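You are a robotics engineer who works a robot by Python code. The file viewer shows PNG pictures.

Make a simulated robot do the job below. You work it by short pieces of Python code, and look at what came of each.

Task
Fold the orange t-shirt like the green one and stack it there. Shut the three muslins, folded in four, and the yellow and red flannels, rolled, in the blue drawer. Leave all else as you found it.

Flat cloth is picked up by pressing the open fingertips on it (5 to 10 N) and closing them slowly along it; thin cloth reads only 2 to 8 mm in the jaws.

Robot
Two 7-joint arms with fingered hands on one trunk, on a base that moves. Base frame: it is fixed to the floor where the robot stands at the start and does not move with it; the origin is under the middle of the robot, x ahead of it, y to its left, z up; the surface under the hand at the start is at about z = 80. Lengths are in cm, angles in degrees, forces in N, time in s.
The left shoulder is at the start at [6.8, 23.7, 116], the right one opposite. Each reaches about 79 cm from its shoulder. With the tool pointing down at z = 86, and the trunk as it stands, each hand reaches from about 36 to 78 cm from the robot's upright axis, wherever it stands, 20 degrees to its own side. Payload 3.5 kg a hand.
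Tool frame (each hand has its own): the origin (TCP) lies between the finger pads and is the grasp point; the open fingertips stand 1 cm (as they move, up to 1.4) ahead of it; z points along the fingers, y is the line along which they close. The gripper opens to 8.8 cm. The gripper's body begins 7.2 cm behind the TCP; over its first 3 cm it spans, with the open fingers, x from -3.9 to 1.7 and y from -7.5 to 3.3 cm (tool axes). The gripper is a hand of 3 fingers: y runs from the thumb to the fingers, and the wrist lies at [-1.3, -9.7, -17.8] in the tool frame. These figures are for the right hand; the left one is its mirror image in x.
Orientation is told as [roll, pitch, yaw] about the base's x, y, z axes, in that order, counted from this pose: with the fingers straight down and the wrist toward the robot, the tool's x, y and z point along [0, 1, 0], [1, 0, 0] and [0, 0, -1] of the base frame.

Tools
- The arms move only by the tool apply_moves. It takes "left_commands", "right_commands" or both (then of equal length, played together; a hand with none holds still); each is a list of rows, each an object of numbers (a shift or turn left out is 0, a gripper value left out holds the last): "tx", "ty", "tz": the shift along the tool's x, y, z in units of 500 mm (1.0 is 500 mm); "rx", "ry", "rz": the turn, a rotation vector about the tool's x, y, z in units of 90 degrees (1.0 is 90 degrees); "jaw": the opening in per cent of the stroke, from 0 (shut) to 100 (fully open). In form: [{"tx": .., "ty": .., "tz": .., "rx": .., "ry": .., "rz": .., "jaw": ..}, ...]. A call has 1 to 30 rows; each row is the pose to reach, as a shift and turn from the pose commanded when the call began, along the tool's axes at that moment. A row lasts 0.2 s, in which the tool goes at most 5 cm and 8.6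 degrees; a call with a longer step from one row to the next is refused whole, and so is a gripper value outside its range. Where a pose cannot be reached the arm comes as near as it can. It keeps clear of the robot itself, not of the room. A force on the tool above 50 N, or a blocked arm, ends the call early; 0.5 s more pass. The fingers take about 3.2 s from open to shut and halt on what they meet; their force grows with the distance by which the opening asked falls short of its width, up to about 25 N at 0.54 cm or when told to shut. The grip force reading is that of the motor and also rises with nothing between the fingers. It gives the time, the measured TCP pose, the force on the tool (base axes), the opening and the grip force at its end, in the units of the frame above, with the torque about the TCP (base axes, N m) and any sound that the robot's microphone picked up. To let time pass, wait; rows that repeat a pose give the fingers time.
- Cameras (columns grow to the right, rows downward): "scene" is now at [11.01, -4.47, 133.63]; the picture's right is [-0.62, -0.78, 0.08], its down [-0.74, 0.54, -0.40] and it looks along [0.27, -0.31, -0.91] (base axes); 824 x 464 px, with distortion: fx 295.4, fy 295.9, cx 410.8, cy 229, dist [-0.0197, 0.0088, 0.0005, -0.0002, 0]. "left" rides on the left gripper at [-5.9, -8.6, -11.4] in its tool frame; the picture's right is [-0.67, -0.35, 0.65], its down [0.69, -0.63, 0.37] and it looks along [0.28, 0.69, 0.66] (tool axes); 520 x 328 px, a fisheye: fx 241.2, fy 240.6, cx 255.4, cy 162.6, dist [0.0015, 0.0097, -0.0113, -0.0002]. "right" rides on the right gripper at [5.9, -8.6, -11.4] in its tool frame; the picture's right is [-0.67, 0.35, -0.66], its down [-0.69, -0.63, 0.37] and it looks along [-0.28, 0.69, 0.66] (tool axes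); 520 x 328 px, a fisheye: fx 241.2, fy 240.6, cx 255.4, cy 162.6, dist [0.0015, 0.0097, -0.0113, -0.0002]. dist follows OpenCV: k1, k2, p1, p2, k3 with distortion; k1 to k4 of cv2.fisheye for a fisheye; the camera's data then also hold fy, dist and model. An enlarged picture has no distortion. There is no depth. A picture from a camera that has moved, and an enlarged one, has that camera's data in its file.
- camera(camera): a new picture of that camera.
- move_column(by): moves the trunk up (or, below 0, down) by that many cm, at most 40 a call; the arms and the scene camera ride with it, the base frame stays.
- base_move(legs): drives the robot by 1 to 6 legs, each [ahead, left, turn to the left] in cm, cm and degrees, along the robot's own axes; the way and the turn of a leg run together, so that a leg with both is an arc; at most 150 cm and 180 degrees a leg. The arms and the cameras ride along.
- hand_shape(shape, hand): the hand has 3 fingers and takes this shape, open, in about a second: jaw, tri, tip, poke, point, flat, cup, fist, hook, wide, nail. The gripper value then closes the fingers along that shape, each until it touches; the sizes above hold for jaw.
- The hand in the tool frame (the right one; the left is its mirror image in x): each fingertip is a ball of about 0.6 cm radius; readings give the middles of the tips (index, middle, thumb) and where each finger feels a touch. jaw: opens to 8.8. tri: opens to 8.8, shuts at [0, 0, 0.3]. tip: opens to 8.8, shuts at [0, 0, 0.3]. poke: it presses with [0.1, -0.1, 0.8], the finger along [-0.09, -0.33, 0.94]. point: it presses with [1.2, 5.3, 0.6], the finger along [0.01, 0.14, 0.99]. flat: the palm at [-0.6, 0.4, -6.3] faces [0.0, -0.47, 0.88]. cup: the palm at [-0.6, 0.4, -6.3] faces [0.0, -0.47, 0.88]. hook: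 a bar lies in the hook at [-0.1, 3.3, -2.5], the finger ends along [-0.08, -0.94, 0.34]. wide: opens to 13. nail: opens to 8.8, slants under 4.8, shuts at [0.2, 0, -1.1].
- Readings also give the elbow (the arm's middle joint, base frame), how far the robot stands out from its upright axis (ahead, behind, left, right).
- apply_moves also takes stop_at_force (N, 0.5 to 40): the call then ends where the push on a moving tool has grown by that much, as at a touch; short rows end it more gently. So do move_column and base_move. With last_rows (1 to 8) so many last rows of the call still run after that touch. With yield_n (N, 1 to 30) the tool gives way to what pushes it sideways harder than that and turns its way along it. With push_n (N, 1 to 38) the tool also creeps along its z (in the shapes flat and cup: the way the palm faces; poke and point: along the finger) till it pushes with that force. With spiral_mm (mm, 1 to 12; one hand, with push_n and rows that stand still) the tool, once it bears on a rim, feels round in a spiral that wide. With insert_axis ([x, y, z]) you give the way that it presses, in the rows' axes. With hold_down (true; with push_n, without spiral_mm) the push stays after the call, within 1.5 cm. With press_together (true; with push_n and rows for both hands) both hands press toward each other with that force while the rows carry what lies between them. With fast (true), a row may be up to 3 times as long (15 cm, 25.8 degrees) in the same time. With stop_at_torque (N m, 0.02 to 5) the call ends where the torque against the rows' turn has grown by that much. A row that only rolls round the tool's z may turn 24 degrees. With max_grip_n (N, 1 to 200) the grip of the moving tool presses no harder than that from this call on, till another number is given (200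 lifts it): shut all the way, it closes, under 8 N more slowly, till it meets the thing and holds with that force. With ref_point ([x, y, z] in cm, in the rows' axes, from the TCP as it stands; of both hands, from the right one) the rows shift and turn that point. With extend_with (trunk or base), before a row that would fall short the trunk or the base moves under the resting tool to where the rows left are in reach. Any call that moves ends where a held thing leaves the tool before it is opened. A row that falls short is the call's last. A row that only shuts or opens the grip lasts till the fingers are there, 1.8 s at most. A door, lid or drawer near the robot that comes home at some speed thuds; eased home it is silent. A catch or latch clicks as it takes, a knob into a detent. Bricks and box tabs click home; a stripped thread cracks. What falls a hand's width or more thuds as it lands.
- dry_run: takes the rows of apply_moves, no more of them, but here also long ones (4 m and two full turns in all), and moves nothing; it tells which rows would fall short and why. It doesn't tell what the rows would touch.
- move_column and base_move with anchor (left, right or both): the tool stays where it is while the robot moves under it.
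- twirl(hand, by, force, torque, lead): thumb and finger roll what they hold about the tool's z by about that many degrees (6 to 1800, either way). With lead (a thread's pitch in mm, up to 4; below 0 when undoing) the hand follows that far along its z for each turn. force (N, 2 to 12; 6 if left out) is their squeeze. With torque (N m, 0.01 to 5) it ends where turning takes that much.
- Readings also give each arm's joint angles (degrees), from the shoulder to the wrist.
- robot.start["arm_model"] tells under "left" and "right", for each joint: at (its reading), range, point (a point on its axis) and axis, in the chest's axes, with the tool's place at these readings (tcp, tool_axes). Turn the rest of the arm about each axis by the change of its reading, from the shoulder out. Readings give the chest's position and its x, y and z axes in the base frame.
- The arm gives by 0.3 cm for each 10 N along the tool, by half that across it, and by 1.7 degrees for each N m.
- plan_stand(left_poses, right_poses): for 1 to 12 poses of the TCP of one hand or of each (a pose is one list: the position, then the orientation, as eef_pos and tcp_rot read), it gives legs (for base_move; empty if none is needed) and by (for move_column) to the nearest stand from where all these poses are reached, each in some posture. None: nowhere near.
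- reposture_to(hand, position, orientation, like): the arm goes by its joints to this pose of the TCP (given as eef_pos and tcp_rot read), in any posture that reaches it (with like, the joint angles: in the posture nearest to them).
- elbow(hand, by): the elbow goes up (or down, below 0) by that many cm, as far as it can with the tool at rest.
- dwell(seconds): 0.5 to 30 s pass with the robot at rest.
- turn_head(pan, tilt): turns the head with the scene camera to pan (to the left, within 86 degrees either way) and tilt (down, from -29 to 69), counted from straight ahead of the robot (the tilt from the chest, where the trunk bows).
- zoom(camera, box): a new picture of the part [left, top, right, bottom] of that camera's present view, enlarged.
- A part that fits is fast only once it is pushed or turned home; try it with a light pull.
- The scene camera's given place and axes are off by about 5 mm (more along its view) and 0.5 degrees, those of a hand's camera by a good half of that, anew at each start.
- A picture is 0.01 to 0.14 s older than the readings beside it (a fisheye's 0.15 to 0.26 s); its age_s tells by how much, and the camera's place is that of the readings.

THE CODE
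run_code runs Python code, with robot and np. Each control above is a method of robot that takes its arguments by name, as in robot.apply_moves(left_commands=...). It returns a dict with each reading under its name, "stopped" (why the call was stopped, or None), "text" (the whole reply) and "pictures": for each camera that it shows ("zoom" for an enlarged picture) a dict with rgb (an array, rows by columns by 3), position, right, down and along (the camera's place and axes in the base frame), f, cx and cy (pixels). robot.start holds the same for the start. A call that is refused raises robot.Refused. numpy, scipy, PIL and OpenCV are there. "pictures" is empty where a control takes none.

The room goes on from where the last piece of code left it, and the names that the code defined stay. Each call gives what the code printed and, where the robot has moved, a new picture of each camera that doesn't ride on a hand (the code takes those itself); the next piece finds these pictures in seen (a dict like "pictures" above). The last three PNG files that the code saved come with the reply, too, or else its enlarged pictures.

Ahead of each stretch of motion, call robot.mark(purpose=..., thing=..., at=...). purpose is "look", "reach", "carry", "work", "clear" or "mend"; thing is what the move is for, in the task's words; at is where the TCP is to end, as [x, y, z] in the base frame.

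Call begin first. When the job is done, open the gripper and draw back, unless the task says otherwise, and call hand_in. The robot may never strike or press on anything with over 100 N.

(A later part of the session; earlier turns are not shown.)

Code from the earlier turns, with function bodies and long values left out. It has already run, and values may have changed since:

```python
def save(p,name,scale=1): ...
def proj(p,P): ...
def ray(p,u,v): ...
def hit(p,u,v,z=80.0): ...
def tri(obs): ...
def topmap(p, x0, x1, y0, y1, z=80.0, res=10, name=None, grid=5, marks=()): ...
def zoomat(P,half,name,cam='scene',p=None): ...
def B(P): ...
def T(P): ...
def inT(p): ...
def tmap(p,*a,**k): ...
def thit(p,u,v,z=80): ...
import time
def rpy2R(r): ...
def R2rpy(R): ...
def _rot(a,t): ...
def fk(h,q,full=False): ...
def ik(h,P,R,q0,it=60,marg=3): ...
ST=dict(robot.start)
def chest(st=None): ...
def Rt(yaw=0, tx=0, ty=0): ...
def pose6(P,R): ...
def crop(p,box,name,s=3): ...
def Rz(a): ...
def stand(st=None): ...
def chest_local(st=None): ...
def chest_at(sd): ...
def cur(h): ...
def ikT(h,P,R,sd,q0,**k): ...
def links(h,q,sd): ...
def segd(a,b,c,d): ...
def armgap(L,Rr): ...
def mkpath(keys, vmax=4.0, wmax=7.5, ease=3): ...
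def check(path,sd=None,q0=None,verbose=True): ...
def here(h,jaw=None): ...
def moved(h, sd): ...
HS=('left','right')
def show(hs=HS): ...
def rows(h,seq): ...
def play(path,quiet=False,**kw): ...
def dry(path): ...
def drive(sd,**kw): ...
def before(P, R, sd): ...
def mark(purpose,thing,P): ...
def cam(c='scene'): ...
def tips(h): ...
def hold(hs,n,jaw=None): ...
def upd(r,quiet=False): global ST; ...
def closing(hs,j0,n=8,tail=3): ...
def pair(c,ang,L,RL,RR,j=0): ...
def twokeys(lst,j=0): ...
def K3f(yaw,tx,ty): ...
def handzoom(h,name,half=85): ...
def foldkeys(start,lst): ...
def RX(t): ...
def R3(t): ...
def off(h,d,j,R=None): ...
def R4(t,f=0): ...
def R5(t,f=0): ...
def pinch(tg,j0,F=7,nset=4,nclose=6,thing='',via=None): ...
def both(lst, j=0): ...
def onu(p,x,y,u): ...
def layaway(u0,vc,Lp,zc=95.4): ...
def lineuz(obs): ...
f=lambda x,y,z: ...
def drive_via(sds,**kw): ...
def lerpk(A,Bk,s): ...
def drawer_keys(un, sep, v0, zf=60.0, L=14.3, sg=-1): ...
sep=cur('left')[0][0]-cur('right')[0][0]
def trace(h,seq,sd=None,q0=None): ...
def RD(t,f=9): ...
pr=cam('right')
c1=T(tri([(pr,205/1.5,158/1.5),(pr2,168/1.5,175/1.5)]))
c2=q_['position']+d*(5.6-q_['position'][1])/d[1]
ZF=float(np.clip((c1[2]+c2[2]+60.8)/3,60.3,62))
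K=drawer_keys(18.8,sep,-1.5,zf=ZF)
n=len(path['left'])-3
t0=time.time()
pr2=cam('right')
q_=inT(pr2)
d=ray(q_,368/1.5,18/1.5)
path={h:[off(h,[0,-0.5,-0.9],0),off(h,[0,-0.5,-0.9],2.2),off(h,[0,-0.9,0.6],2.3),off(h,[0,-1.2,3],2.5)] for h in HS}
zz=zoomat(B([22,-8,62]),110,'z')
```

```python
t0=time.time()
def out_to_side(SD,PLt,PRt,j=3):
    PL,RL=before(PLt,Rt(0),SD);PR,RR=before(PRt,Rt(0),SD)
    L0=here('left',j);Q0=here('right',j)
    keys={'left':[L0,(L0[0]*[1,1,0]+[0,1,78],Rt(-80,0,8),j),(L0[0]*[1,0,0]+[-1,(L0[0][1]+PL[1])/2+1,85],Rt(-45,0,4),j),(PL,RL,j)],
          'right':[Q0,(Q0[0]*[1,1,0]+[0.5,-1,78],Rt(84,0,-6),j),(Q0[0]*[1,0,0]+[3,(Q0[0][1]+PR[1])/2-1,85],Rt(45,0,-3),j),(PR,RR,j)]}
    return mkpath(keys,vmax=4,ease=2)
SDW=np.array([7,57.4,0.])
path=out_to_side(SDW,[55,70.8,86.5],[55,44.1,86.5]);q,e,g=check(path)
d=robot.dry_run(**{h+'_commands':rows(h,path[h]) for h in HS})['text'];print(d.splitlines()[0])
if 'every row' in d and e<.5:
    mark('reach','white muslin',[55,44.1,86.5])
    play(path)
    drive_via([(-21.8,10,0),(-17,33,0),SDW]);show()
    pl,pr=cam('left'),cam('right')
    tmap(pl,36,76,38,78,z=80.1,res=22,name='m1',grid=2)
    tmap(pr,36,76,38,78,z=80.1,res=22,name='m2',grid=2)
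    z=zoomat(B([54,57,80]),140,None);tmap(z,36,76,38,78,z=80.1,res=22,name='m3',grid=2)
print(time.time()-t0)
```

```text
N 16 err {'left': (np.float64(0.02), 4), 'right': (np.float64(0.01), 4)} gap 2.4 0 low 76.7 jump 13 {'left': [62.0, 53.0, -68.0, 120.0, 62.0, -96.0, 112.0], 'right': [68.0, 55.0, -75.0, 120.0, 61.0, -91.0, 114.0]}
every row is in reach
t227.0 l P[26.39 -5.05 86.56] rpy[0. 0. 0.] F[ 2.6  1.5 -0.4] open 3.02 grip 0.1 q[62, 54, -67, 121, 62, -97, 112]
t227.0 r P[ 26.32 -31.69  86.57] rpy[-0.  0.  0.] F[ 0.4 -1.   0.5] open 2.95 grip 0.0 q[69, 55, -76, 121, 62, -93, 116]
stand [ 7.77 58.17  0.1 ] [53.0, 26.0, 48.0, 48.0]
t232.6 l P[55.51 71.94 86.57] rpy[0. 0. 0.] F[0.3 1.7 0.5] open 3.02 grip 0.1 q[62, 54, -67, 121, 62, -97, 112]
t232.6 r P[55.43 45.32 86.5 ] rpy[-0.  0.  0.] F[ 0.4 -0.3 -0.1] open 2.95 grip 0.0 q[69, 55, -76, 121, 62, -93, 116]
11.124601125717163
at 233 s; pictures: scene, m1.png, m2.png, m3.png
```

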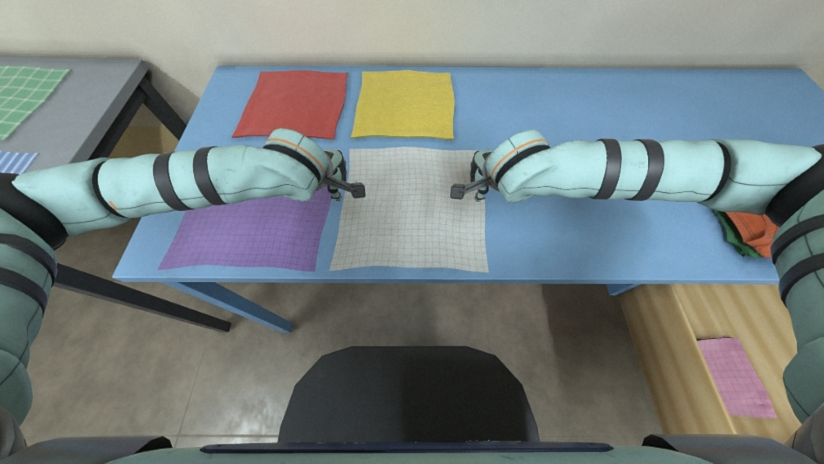

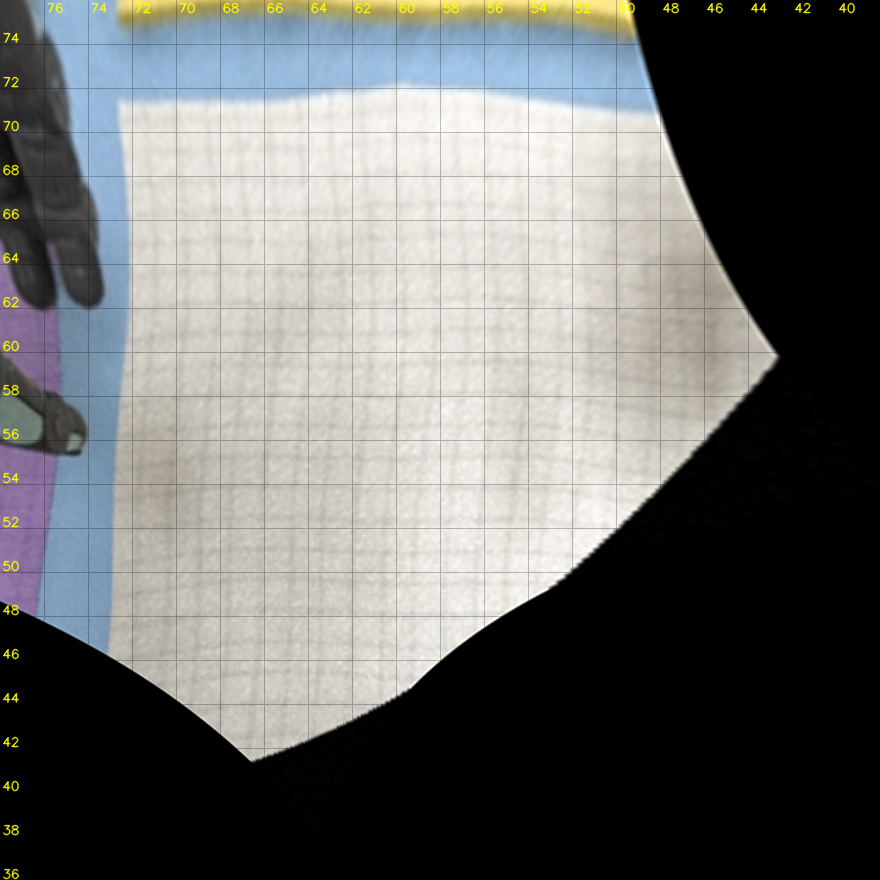

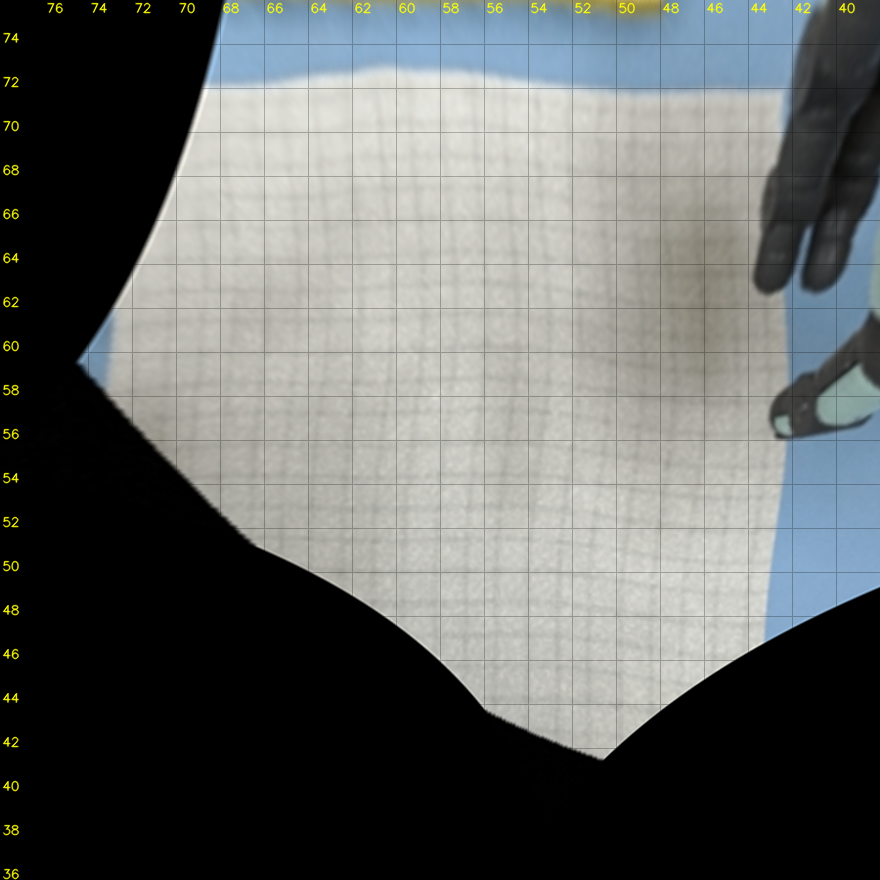

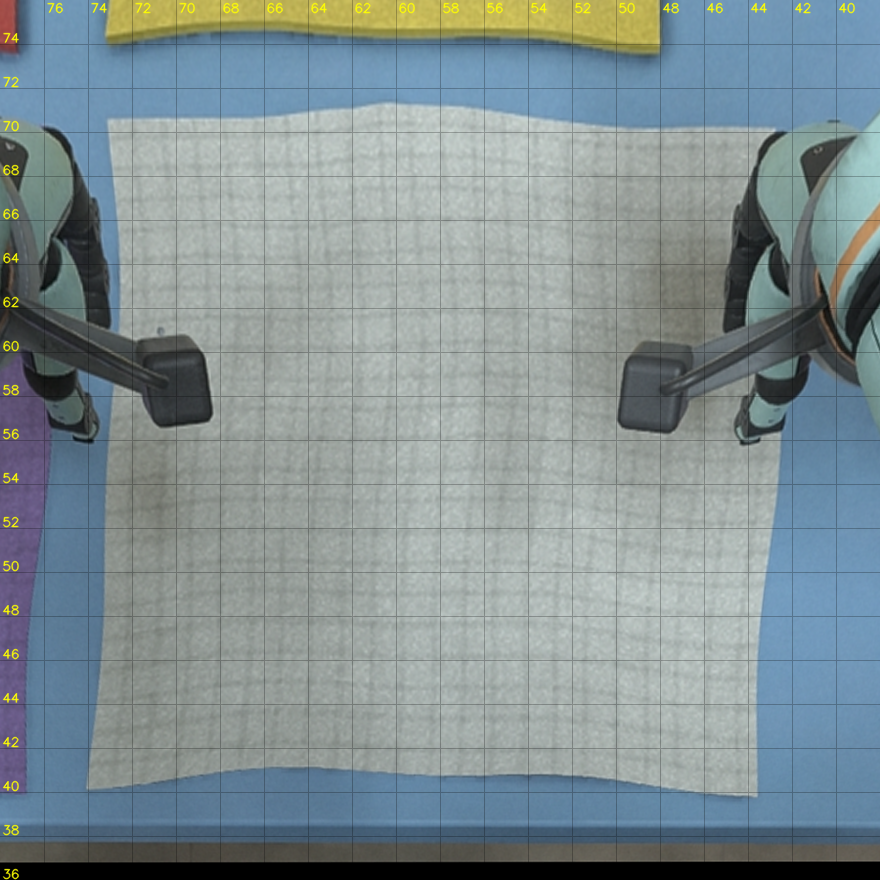

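```python
t0=time.time()
pinch({'left':([56.5,71.0,81.0],Rt(0)),'right':([56.5,43.9,81.0],Rt(0))},3.0,thing='white muslin')
z=zoomat(B([54,57,80]),140,None);tmap(z,36,76,38,78,z=80.1,res=18,name='m3',grid=2)
if min(ST['left_opening'],ST['right_opening'])>0.15:
    Lp=np.linalg.norm(cur('left')[0]-cur('right')[0]);c=(cur('left')[0]+cur('right')[0])/2
    K=[pair([c[0]-.3,c[1],88],-90,Lp,Rt(0,-1),Rt(0,-1)),pair([51.5,c[1],98],-90,Lp,Rt(0,-3),Rt(0,-3))]
    path=mkpath(twokeys(K),vmax=2.6,ease=3);check(path)
    mark('work','white muslin',K[-1][1][0]);play(path)
    zoomat(B([52,57,90]),170,'z');save(cam('right'),'r',1.5)
print(time.time()-t0)
```

```text
STOPPED: stopped in row 6 (right hand): the held thing left the tool; the commanded pose is now the measured one
  > stopped in row 6 (right hand): the held thing left the tool; the commanded pose is now the measured one
t235.8 l P[56.44 70.91 80.92] rpy[0. 0. 0.] F[ 2.3 -1.4  0.8] open 1.12 grip 14.6 q[57, 48, -69, 112, 52, -91, 108]
t235.8 r P[56.38 43.86 81.02] rpy[-0. -0.  0.] F[-0.8 -0.6  5.3] open 1.77 grip 0.1 q[63, 53, -77, 114, 52, -84, 111]
left [[57.14, 70.43, 80.69], [57.31, 71.81, 80.82], [56.4, 70.74, 81.15]]
right [[57.93, 44.33, 80.75], [57.89, 42.94, 80.77], [54.88, 43.79, 80.84]]
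N 10 err {'left': (np.float64(0.01), 0), 'right': (np.float64(0.01), 0)} gap 10.6 0 low 90.7 jump 4 {'left': [74.0, 58.0, -61.0, 135.0, 84.0, -115.0, 126.0], 'right': [80.0, 66.0, -69.0, 137.0, 81.0, -103.0, 123.0]}
STOPPED: stopped in row 3 (left hand): the held thing left the tool; the commanded pose is now the measured one
  > stopped in row 3 (left hand): the held thing left the tool; the commanded pose is now the measured one
t237.6 l P[56.25 70.92 84.94] rpy[ 0. -0.  0.] F[ 1.1  1.8 -2.6] open 0.0 grip 20.6 q[60, 50, -67, 117, 59, -96, 110]
t237.6 r P[56.24 43.78 84.74] rpy[-0. -1.  0.] F[ 0.4  0.3 -1.3] open 0.15 grip 0.1 q[66, 56, -75, 119, 57, -88, 112]
22.51416254043579
at 238 s; pictures: scene, m3.png, z.png, r.png
```

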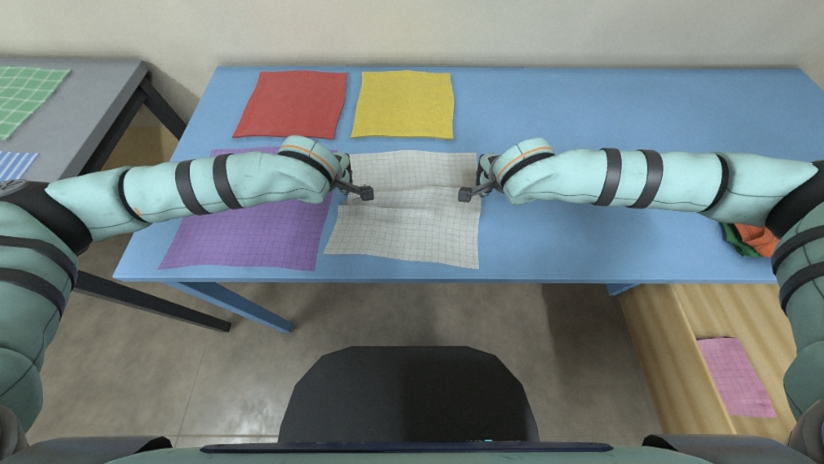

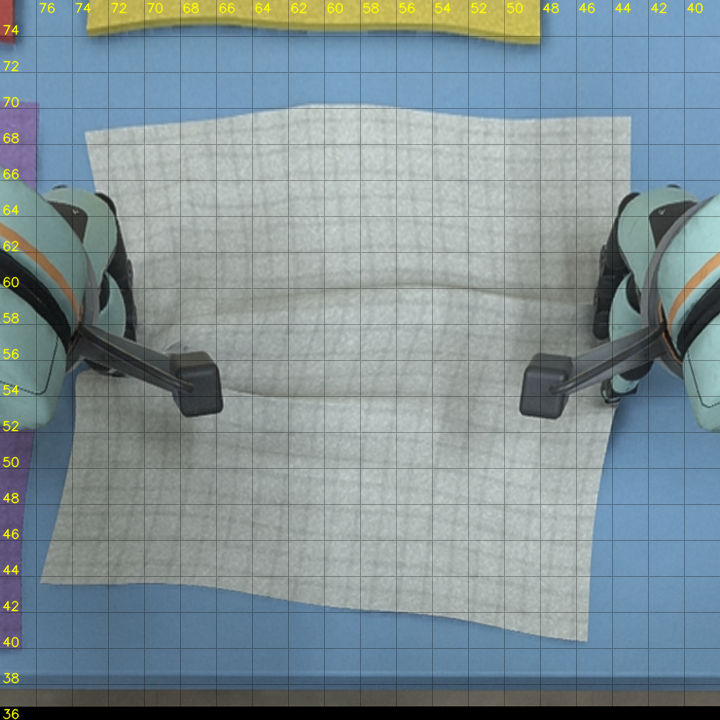

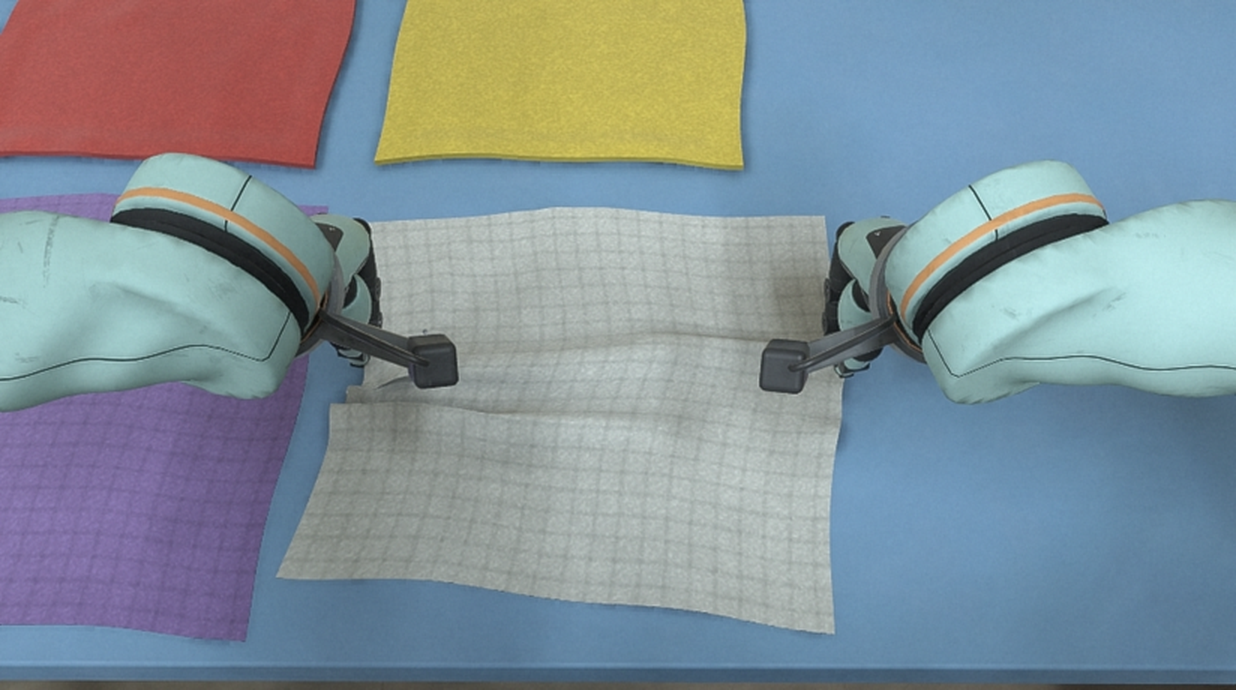

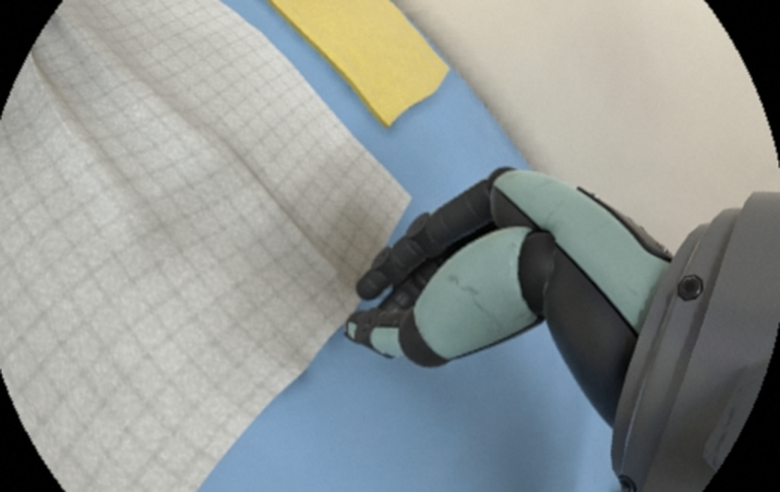

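```python
pl=cam('left');save(pl,'l',1.5)
z=robot.zoom(camera='left',box=[220,100,420,300])['pictures']['zoom'];save(z,'zl',1.6)
z=zoomat(B([54,57,80]),140,None);tmap(z,36,76,38,80,z=80.1,res=24,name='m3',grid=2)
```

```text
at 238 s; pictures: l.png, zl.png, m3.png
```

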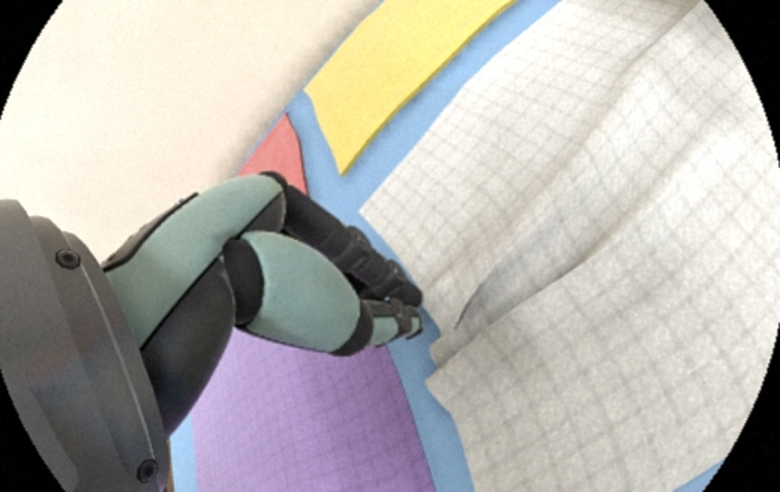

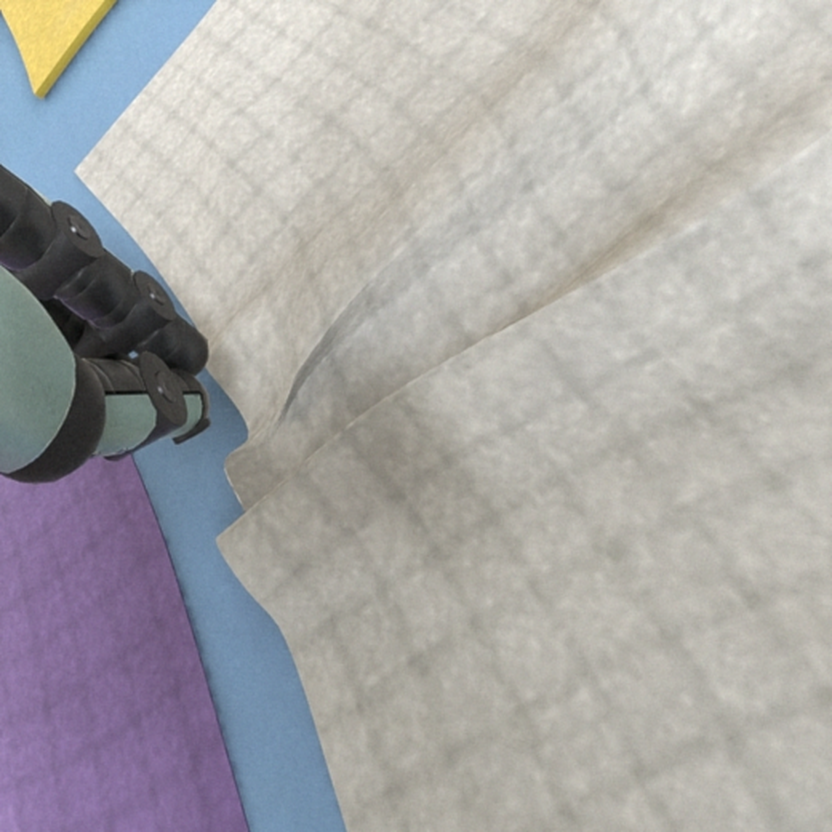

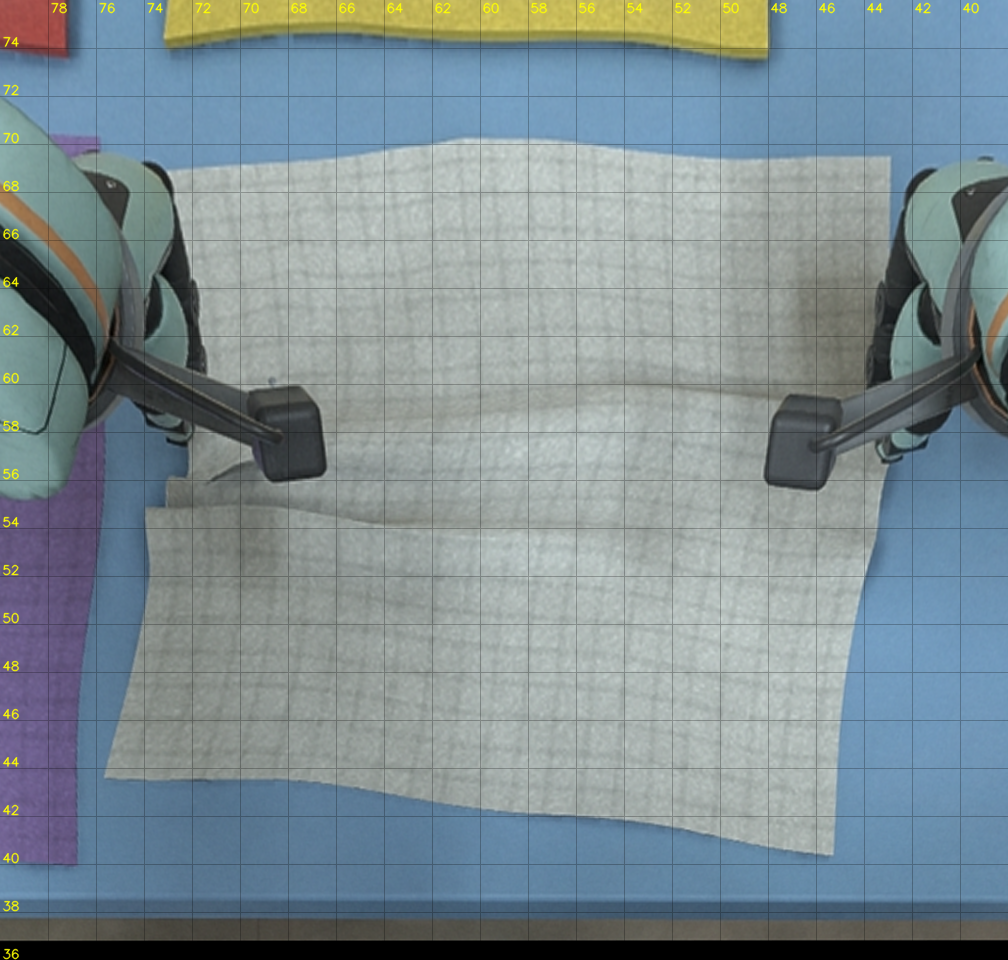

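```python
t0=time.time()
mark('mend','white muslin',[56.7,70.3,81])
keys={'left':[here('left',5),([56.7,70.4,83.5],Rt(0),5),([56.7,70.3,81.0],Rt(0),5)],'right':[here('right',3),([56.1,44.3,84],Rt(0),3),([55.9,44.6,82.8],Rt(0),3)]}
path=mkpath(keys,vmax=1.2,ease=1)
path={h:[(*cur(h),keys[h][0][2])]+path[h] for h in HS}
play(path)
P,R=cur('left')
play({'left':[(P,R,j) for j in (5,5,5,6,7,8,8.8)]},push_n=4)
P,R=cur('left')
play({'left':[(P+[0,0,1.0],R,8.8),(P+[0,0,2.4],R,8.0),(P+[0,0,2.4],R,3)]})
z=zoomat(B([54,57,80]),140,None);tmap(z,36,76,38,80,z=80.1,res=24,name='m3',grid=2)
save(cam('left'),'l',1.5)
print(time.time()-t0)
```

```text
t239.9 l P[56.78 70.32 81.03] rpy[ 0. -0.  0.] F[0.4 1.7 1.4] open 4.88 grip 0.1 q[57, 46, -68, 112, 52, -92, 108]
t239.9 r P[55.9  44.64 82.77] rpy[-0.  0.  0.] F[ 0.3 -1.2 -0.6] open 2.95 grip 0.1 q[64, 53, -76, 117, 55, -88, 113]
t247.4 l P[56.76 70.27 81.  ] rpy[ 0. -0.  0.] F[0.3 0.1 4.3] open 8.07 grip 0.1 q[57, 46, -68, 111, 52, -92, 108]
t250.1 l P[56.74 70.34 83.16] rpy[0. 0. 0.] F[ 2.9  0.8 -0.9] open 2.83 grip 0.1 q[59, 48, -67, 114, 56, -95, 109]
33.28295040130615
at 250 s; pictures: scene, m3.png, l.png
```

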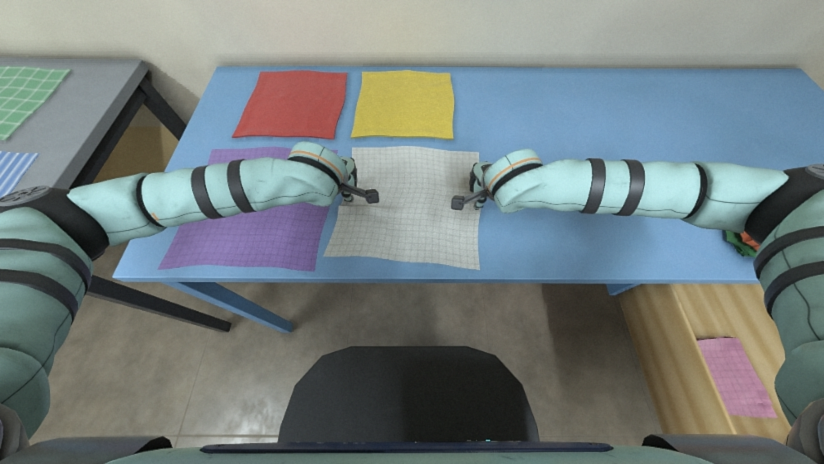

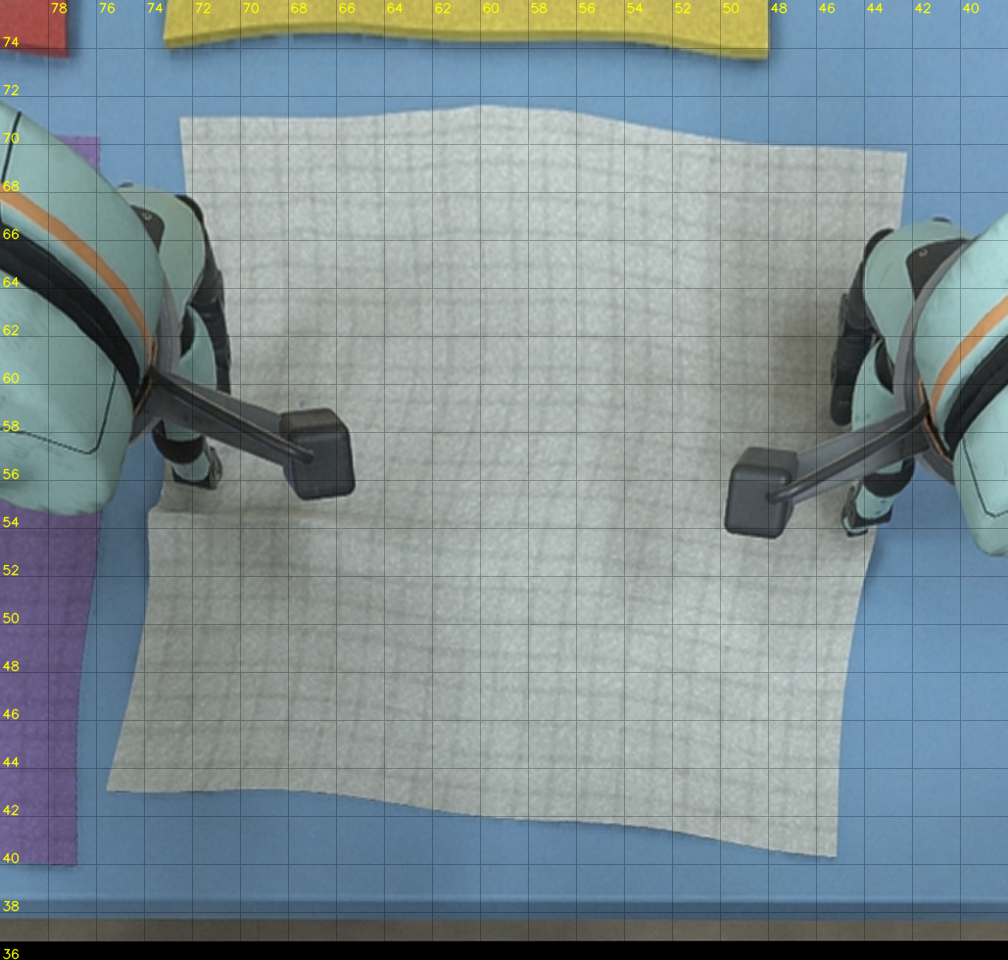

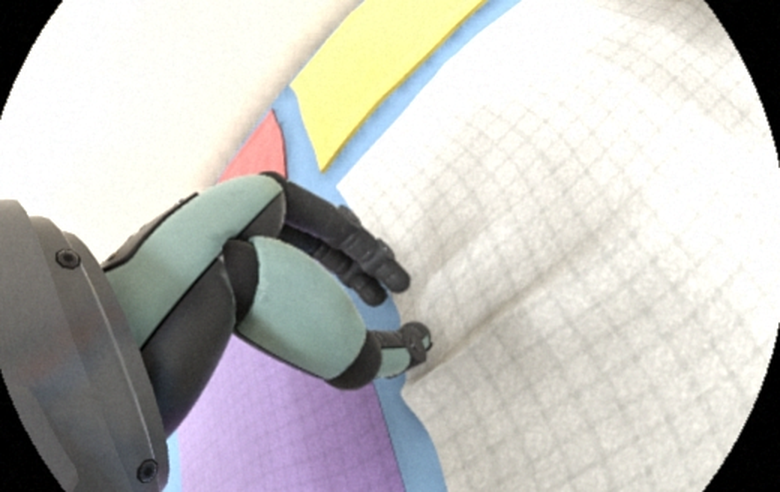

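```python
t0=time.time()
def pinch(tg,j0,F=7,nset=4,nclose=6,thing='',via=None,purpose='reach'):
    J=j0 if isinstance(j0,dict) else {h:j0 for h in tg}
    h0=list(tg)[0];mark(purpose,thing,tg[h0][0])
    keys={h:[here(h,J[h])]+(via[h] if via else [])+[(np.array(tg[h][0])+[0,0,1.6],tg[h][1],J[h]),(tg[h][0],tg[h][1],J[h])] for h in tg}
    path=mkpath(keys,vmax=2.4,ease=2)
    play(path,quiet=True)
    mark('work',thing,tg[h0][0])
    js={h:[J[h]]*nset+list(np.linspace(J[h],0,nclose+1)[1:])+[0] for h in tg}
    r=play({h:[(*cur(h),j) for j in js[h]] for h in tg},push_n=F)
    for k in range(3):
        if not r.get('stopped') or 'left the tool' not in r['stopped']: break
        r=play({h:[(*cur(h),j) for j in (0,0,0)] for h in tg},push_n=F)
    for h in tg: print(h,np.round(tips(h),2).tolist())
    return all(ST[h+'_opening']>0.2 and ST[h+'_grip_force']>20 for h in tg) and not r.get('stopped')
ok=pinch({'left':([57.2,70.9,81.0],Rt(0)),'right':([56.1,44.6,81.0],Rt(0))},{'left':4.2,'right':3.2},nclose=7,thing='white muslin',purpose='mend')
print(ok)
z=zoomat(B([54,57,80]),140,None);tmap(z,36,76,38,80,z=80.1,res=18,name='m3',grid=2)
handzoom('left','l');handzoom('right','r')
print(time.time()-t0)
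```

```text
t256.4 l P[57.15 70.78 80.94] rpy[-0. -1. -0.] F[ 0.9 -0.6  7.6] open 0.65 grip 24.8 q[56, 47, -68, 111, 51, -89, 106]
t256.4 r P[56.05 44.7  80.92] rpy[ 1. -0. -0.] F[0.8 2.9 7.6] open 0.45 grip 24.8 q[62, 52, -76, 114, 52, -86, 112]
left [[58.03, 70.4, 80.73], [57.82, 71.69, 80.84], [56.86, 70.61, 80.93]]
right [[56.7, 45.13, 80.74], [56.39, 43.8, 80.8], [55.86, 44.66, 80.86]]
True
31.15970730781555
at 256 s; pictures: scene, m3.png, l.png, r.png
```

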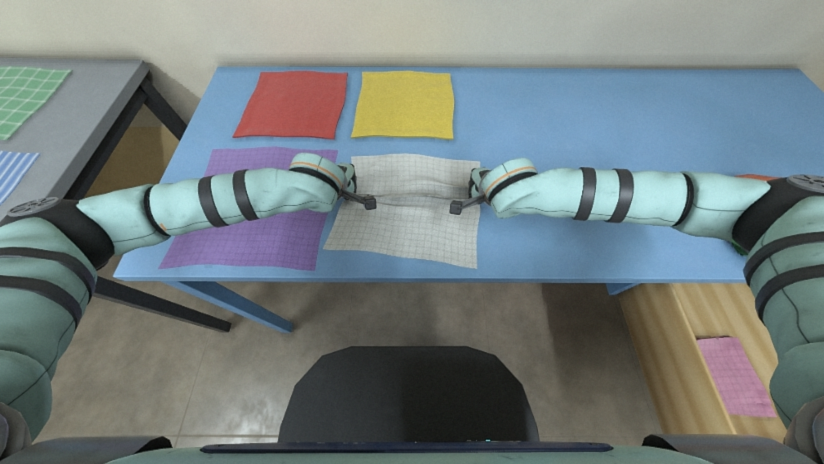

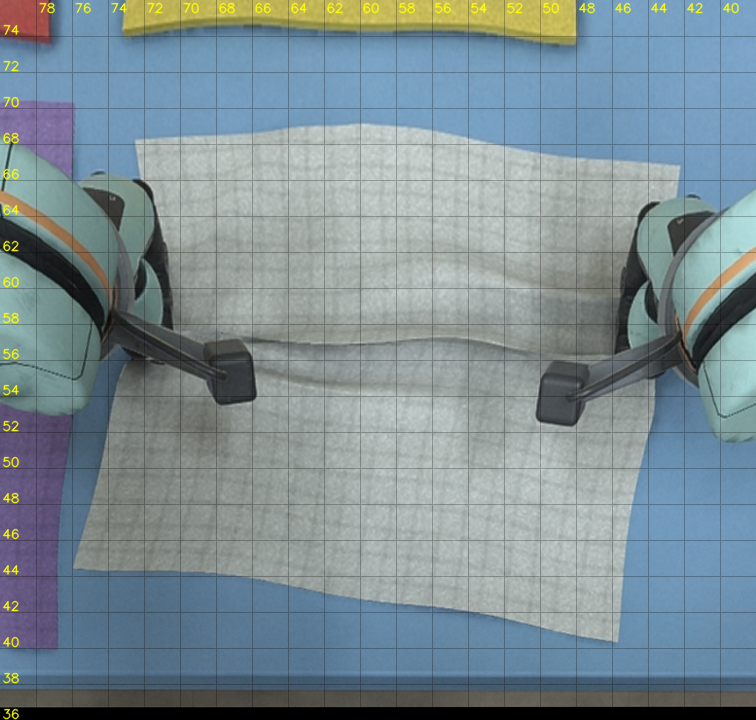

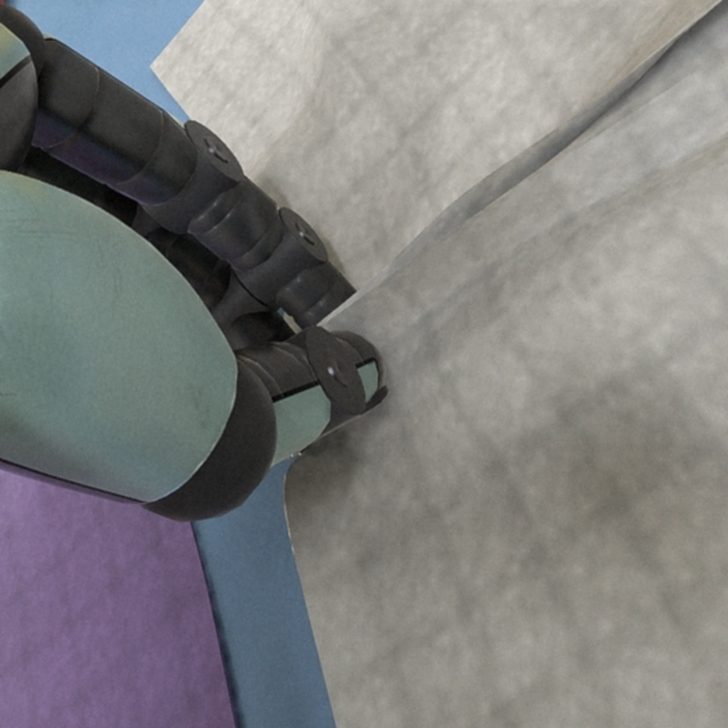

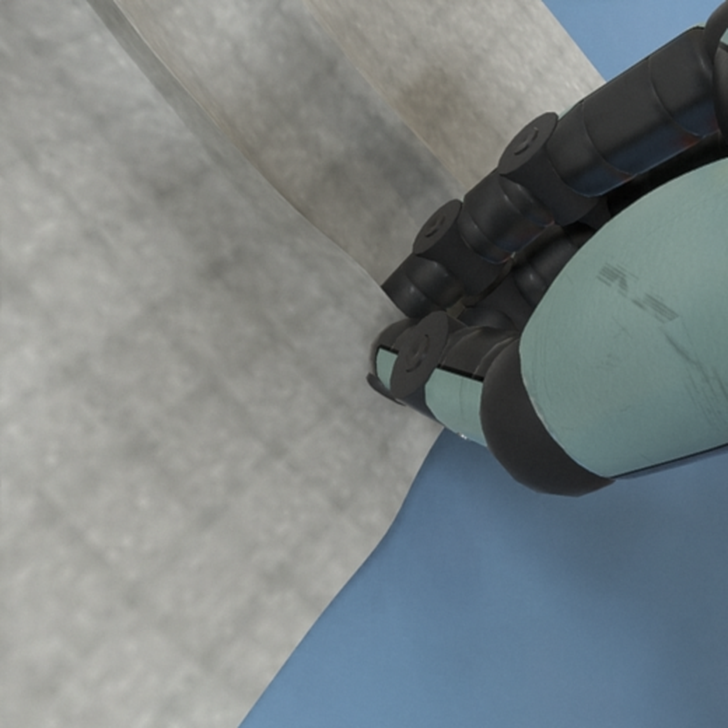

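```python
t0=time.time()
Lp=np.linalg.norm(cur('left')[0]-cur('right')[0]);c=(cur('left')[0]+cur('right')[0])/2
K=[pair([c[0]+.8,c[1],88],-91,Lp,Rt(0,-2),Rt(0,-2)),pair([63,c[1]-1,99.5],-90,Lp,Rt(0,-8),Rt(0,-8))]
path=mkpath(twokeys(K),vmax=2.6,ease=3);check(path)
mark('work','white muslin',K[-1][1][0]);play(path)
zoomat(B([63,57,92]),150,'z');save(cam('left'),'l',1.5);save(cam('right'),'r',1.5)
print(time.time()-t0)
```

```text
N 10 err {'left': (np.float64(0.01), 0), 'right': (np.float64(0.01), 9)} gap 9.6 5 low 90.8 jump 4 {'left': [75.0, 50.0, -57.0, 111.0, 73.0, -103.0, 105.0], 'right': [79.0, 60.0, -66.0, 114.0, 72.0, -91.0, 103.0]}
t259.4 l P[63.2  69.81 99.08] rpy[ 0. -8. -0.] F[ 0.9  1.  -0.4] open 0.38 grip 25.0 q[74, 50, -56, 112, 73, -104, 105]
t259.4 r P[63.14 43.68 99.13] rpy[-0. -8.  0.] F[ 0.  -0.1 -1.1] open 0.12 grip 25.7 q[79, 60, -66, 114, 73, -92, 104]
21.762624502182007
at 260 s; pictures: scene, z.png, l.png, r.png
```

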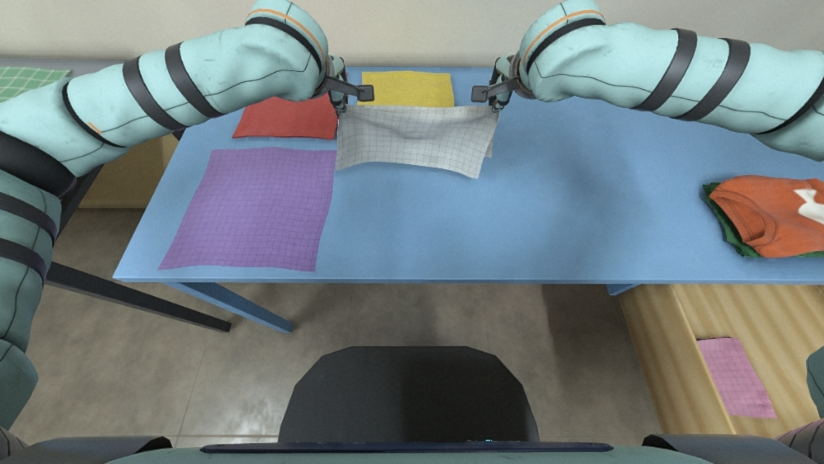

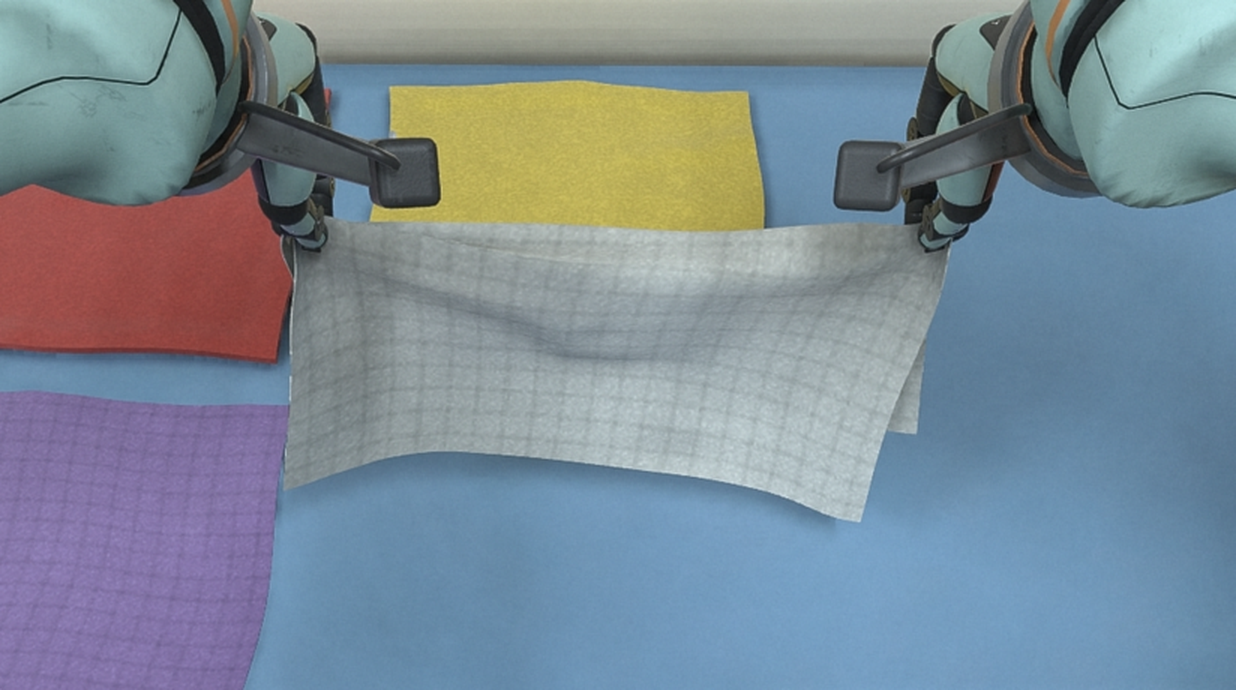

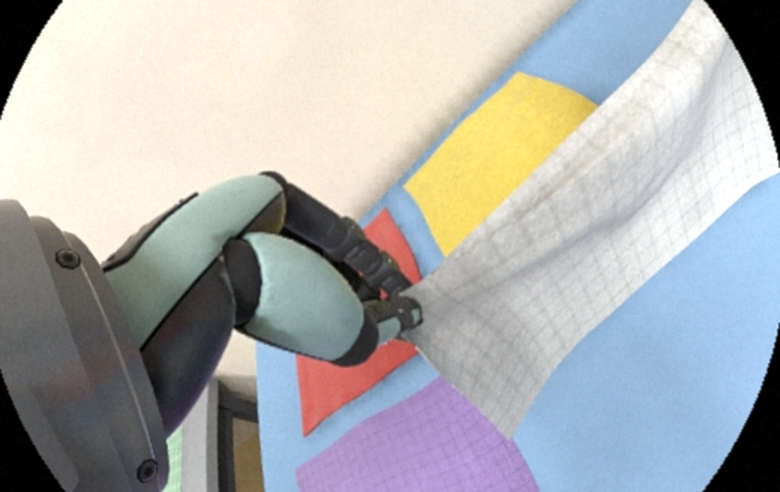

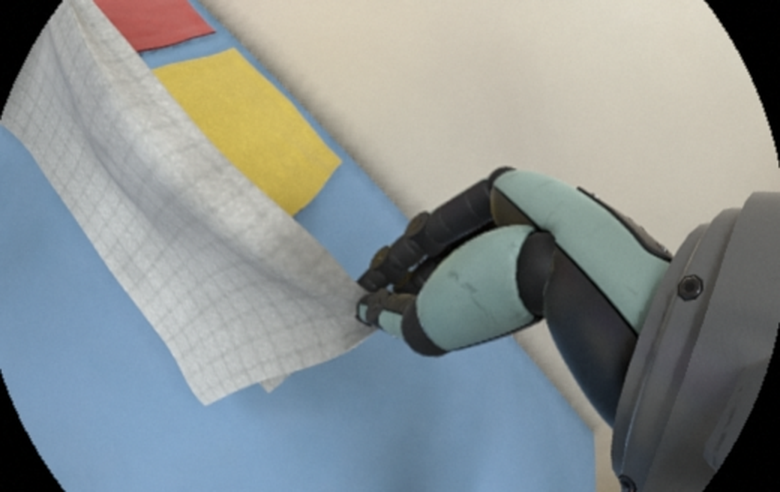

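```python
t0=time.time()
Lp2=Lp+0.9;vc=56.2
def laytoward(u0,vc,Lp,zc=95.6):
    return [pair([u0+1.2,vc,zc+2.2],-90,Lp,Rt(0,-8),Rt(0,-8)),
   pair([u0,vc,zc],-90,Lp,Rt(0,-9),Rt(0,-9)),
   pair([u0-2.3,vc,zc-2.6],-90,Lp,Rt(0,-11),Rt(0,-11)),
   pair([u0-8.0,vc,87],-90,Lp,Rt(0,-16),Rt(0,-16)),
   pair([u0-12.8,vc,82.8],-90,Lp,Rt(0,-21),Rt(0,-21)),
   pair([u0-14.3,vc,81.6],-90,Lp,Rt(0,-23),Rt(0,-23))]
K=laytoward(66,vc,Lp2)
path=mkpath(twokeys(K),vmax=1.7,wmax=5,ease=3);q,e,g=check(path)
mark('work','white muslin',K[-1][1][0])
play(path)
z=zoomat(B([58,56,81]),120,'z');tmap(z,44,76,36,78,z=80.3,res=24,name='m1',grid=2)
print(time.time()-t0)
```

```text
N 19 err {'left': (np.float64(0.02), 18), 'right': (np.float64(0.02), 18)} gap 9.8 0 low 86.5 jump 5 {'left': [44.0, 45.0, -74.0, 125.0, 17.0, -103.0, 123.0], 'right': [46.0, 55.0, -78.0, 128.0, 15.0, -97.0, 127.0]}
t264.1 l P[51.6  69.72 81.61] rpy[  0. -23.   0.] F[3.  0.9 0.8] open 0.1 grip 25.0 q[44, 46, -75, 125, 18, -104, 124]
t264.1 r P[51.7  42.81 81.53] rpy[  0. -23.  -0.] F[ 0.9  0.6 -1.4] open 0.1 grip 24.7 q[46, 55, -79, 128, 15, -97, 127]
23.362647771835327
at 264 s; pictures: scene, z.png, m1.png
```

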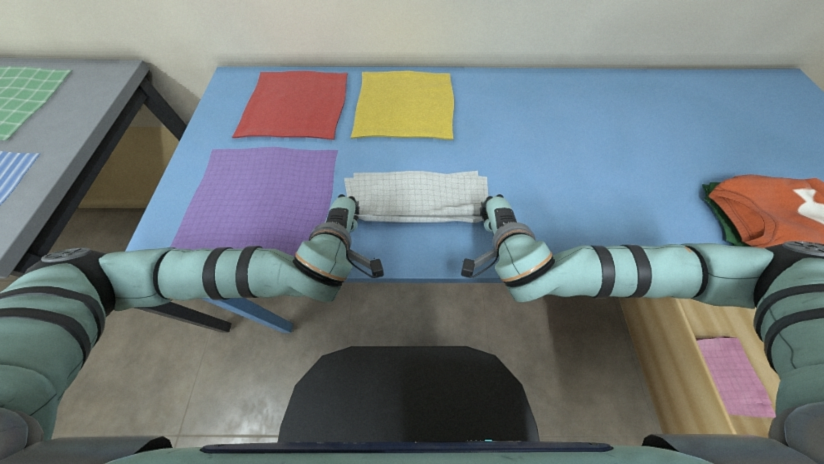

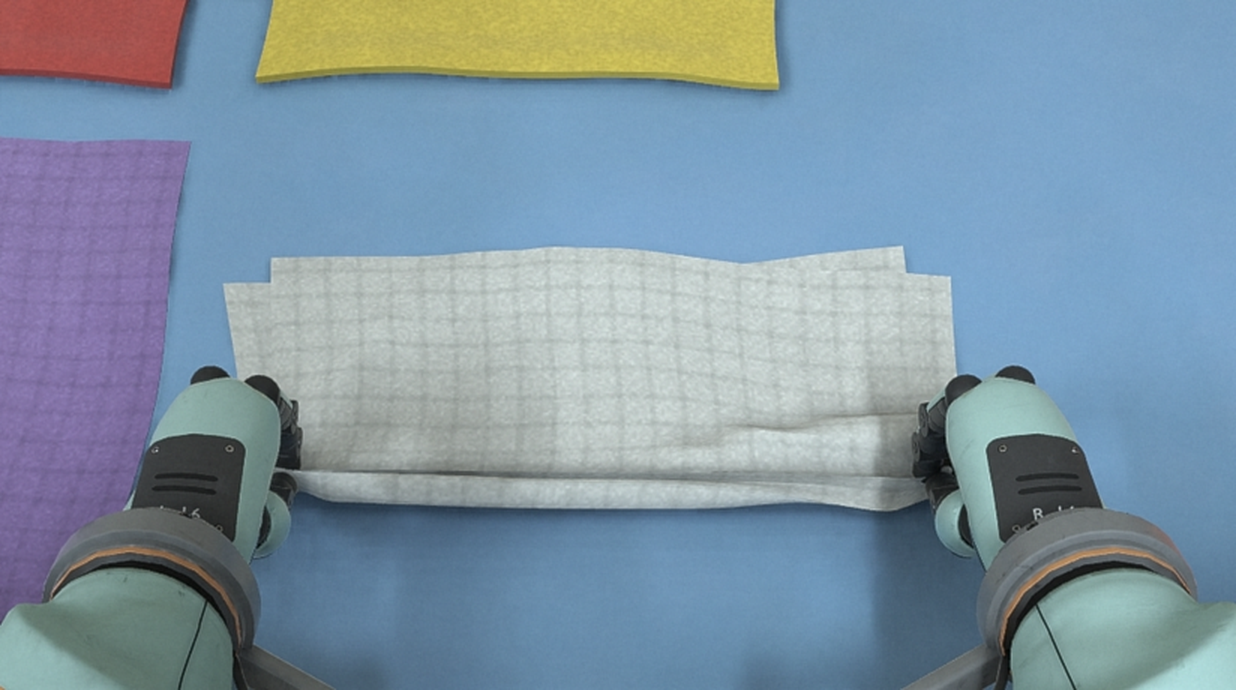

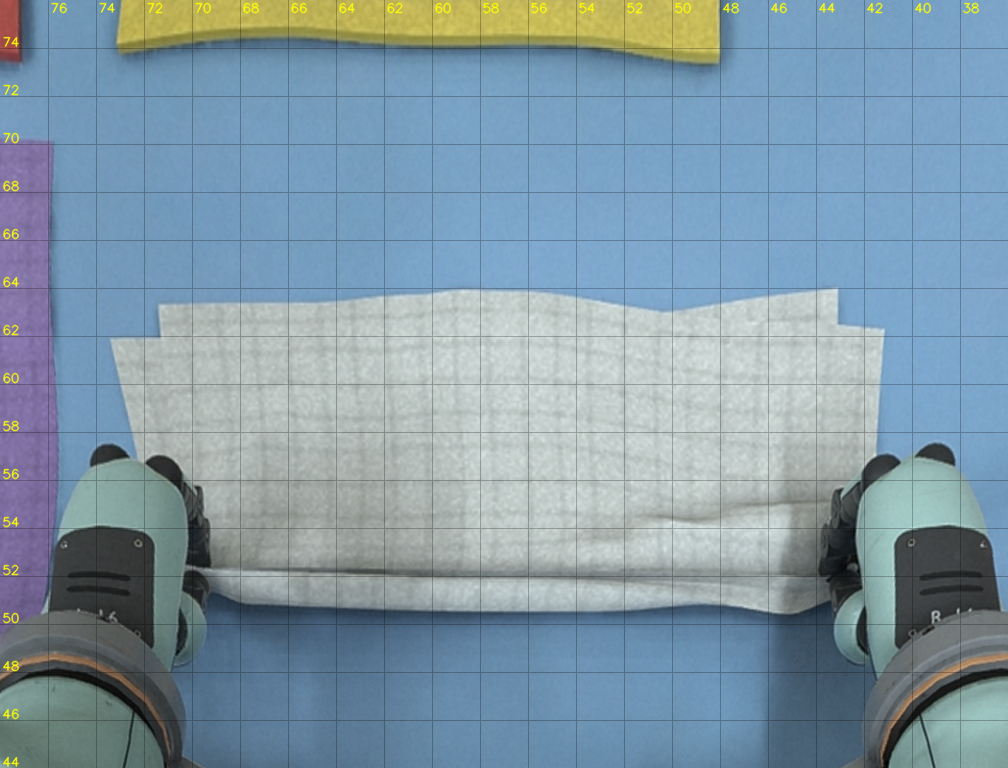

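```python
t0=time.time()
st={h:here(h,0) for h in HS}
D=[([-1.1,0,0],0),([-1.1,0,0.2],2.0),([-2.2,0,0.2],2.0),([-3.4,0,0.3],2.0),([-4.2,0,1.5],2.2),([-4.0,0,4],2.6)]
path={h:[off(h,d,j) for d,j in D] for h in HS};check(path)
mark('clear','white muslin',path['right'][-1][0])
play(path)
z=zoomat(B([58,56,81]),120,'z');tmap(z,44,76,36,78,z=80.3,res=24,name='m1',grid=2)
save(cam('right'),'r',1.5)
print(time.time()-t0)
```

```text
N 6 err {'left': (np.float64(0.01), 5), 'right': (np.float64(0.02), 0)} gap 10.5 0 low 86.4 jump 5 {'left': [40.0, 45.0, -71.0, 136.0, 23.0, -117.0, 124.0], 'right': [43.0, 57.0, -75.0, 140.0, 20.0, -108.0, 128.0]}
t265.8 l P[47.68 69.68 85.56] rpy[  0. -23.   0.] F[ 0.5  1.8 -2. ] open 2.42 grip 0.1 q[40, 45, -71, 137, 23, -117, 124]
t265.8 r P[47.7  42.75 85.52] rpy[  0. -23.  -0.] F[-0.  -1.8 -1.2] open 2.55 grip 0.1 q[42, 57, -74, 140, 20, -109, 127]
10.770871639251709
at 266 s; pictures: scene, z.png, m1.png, r.png
```

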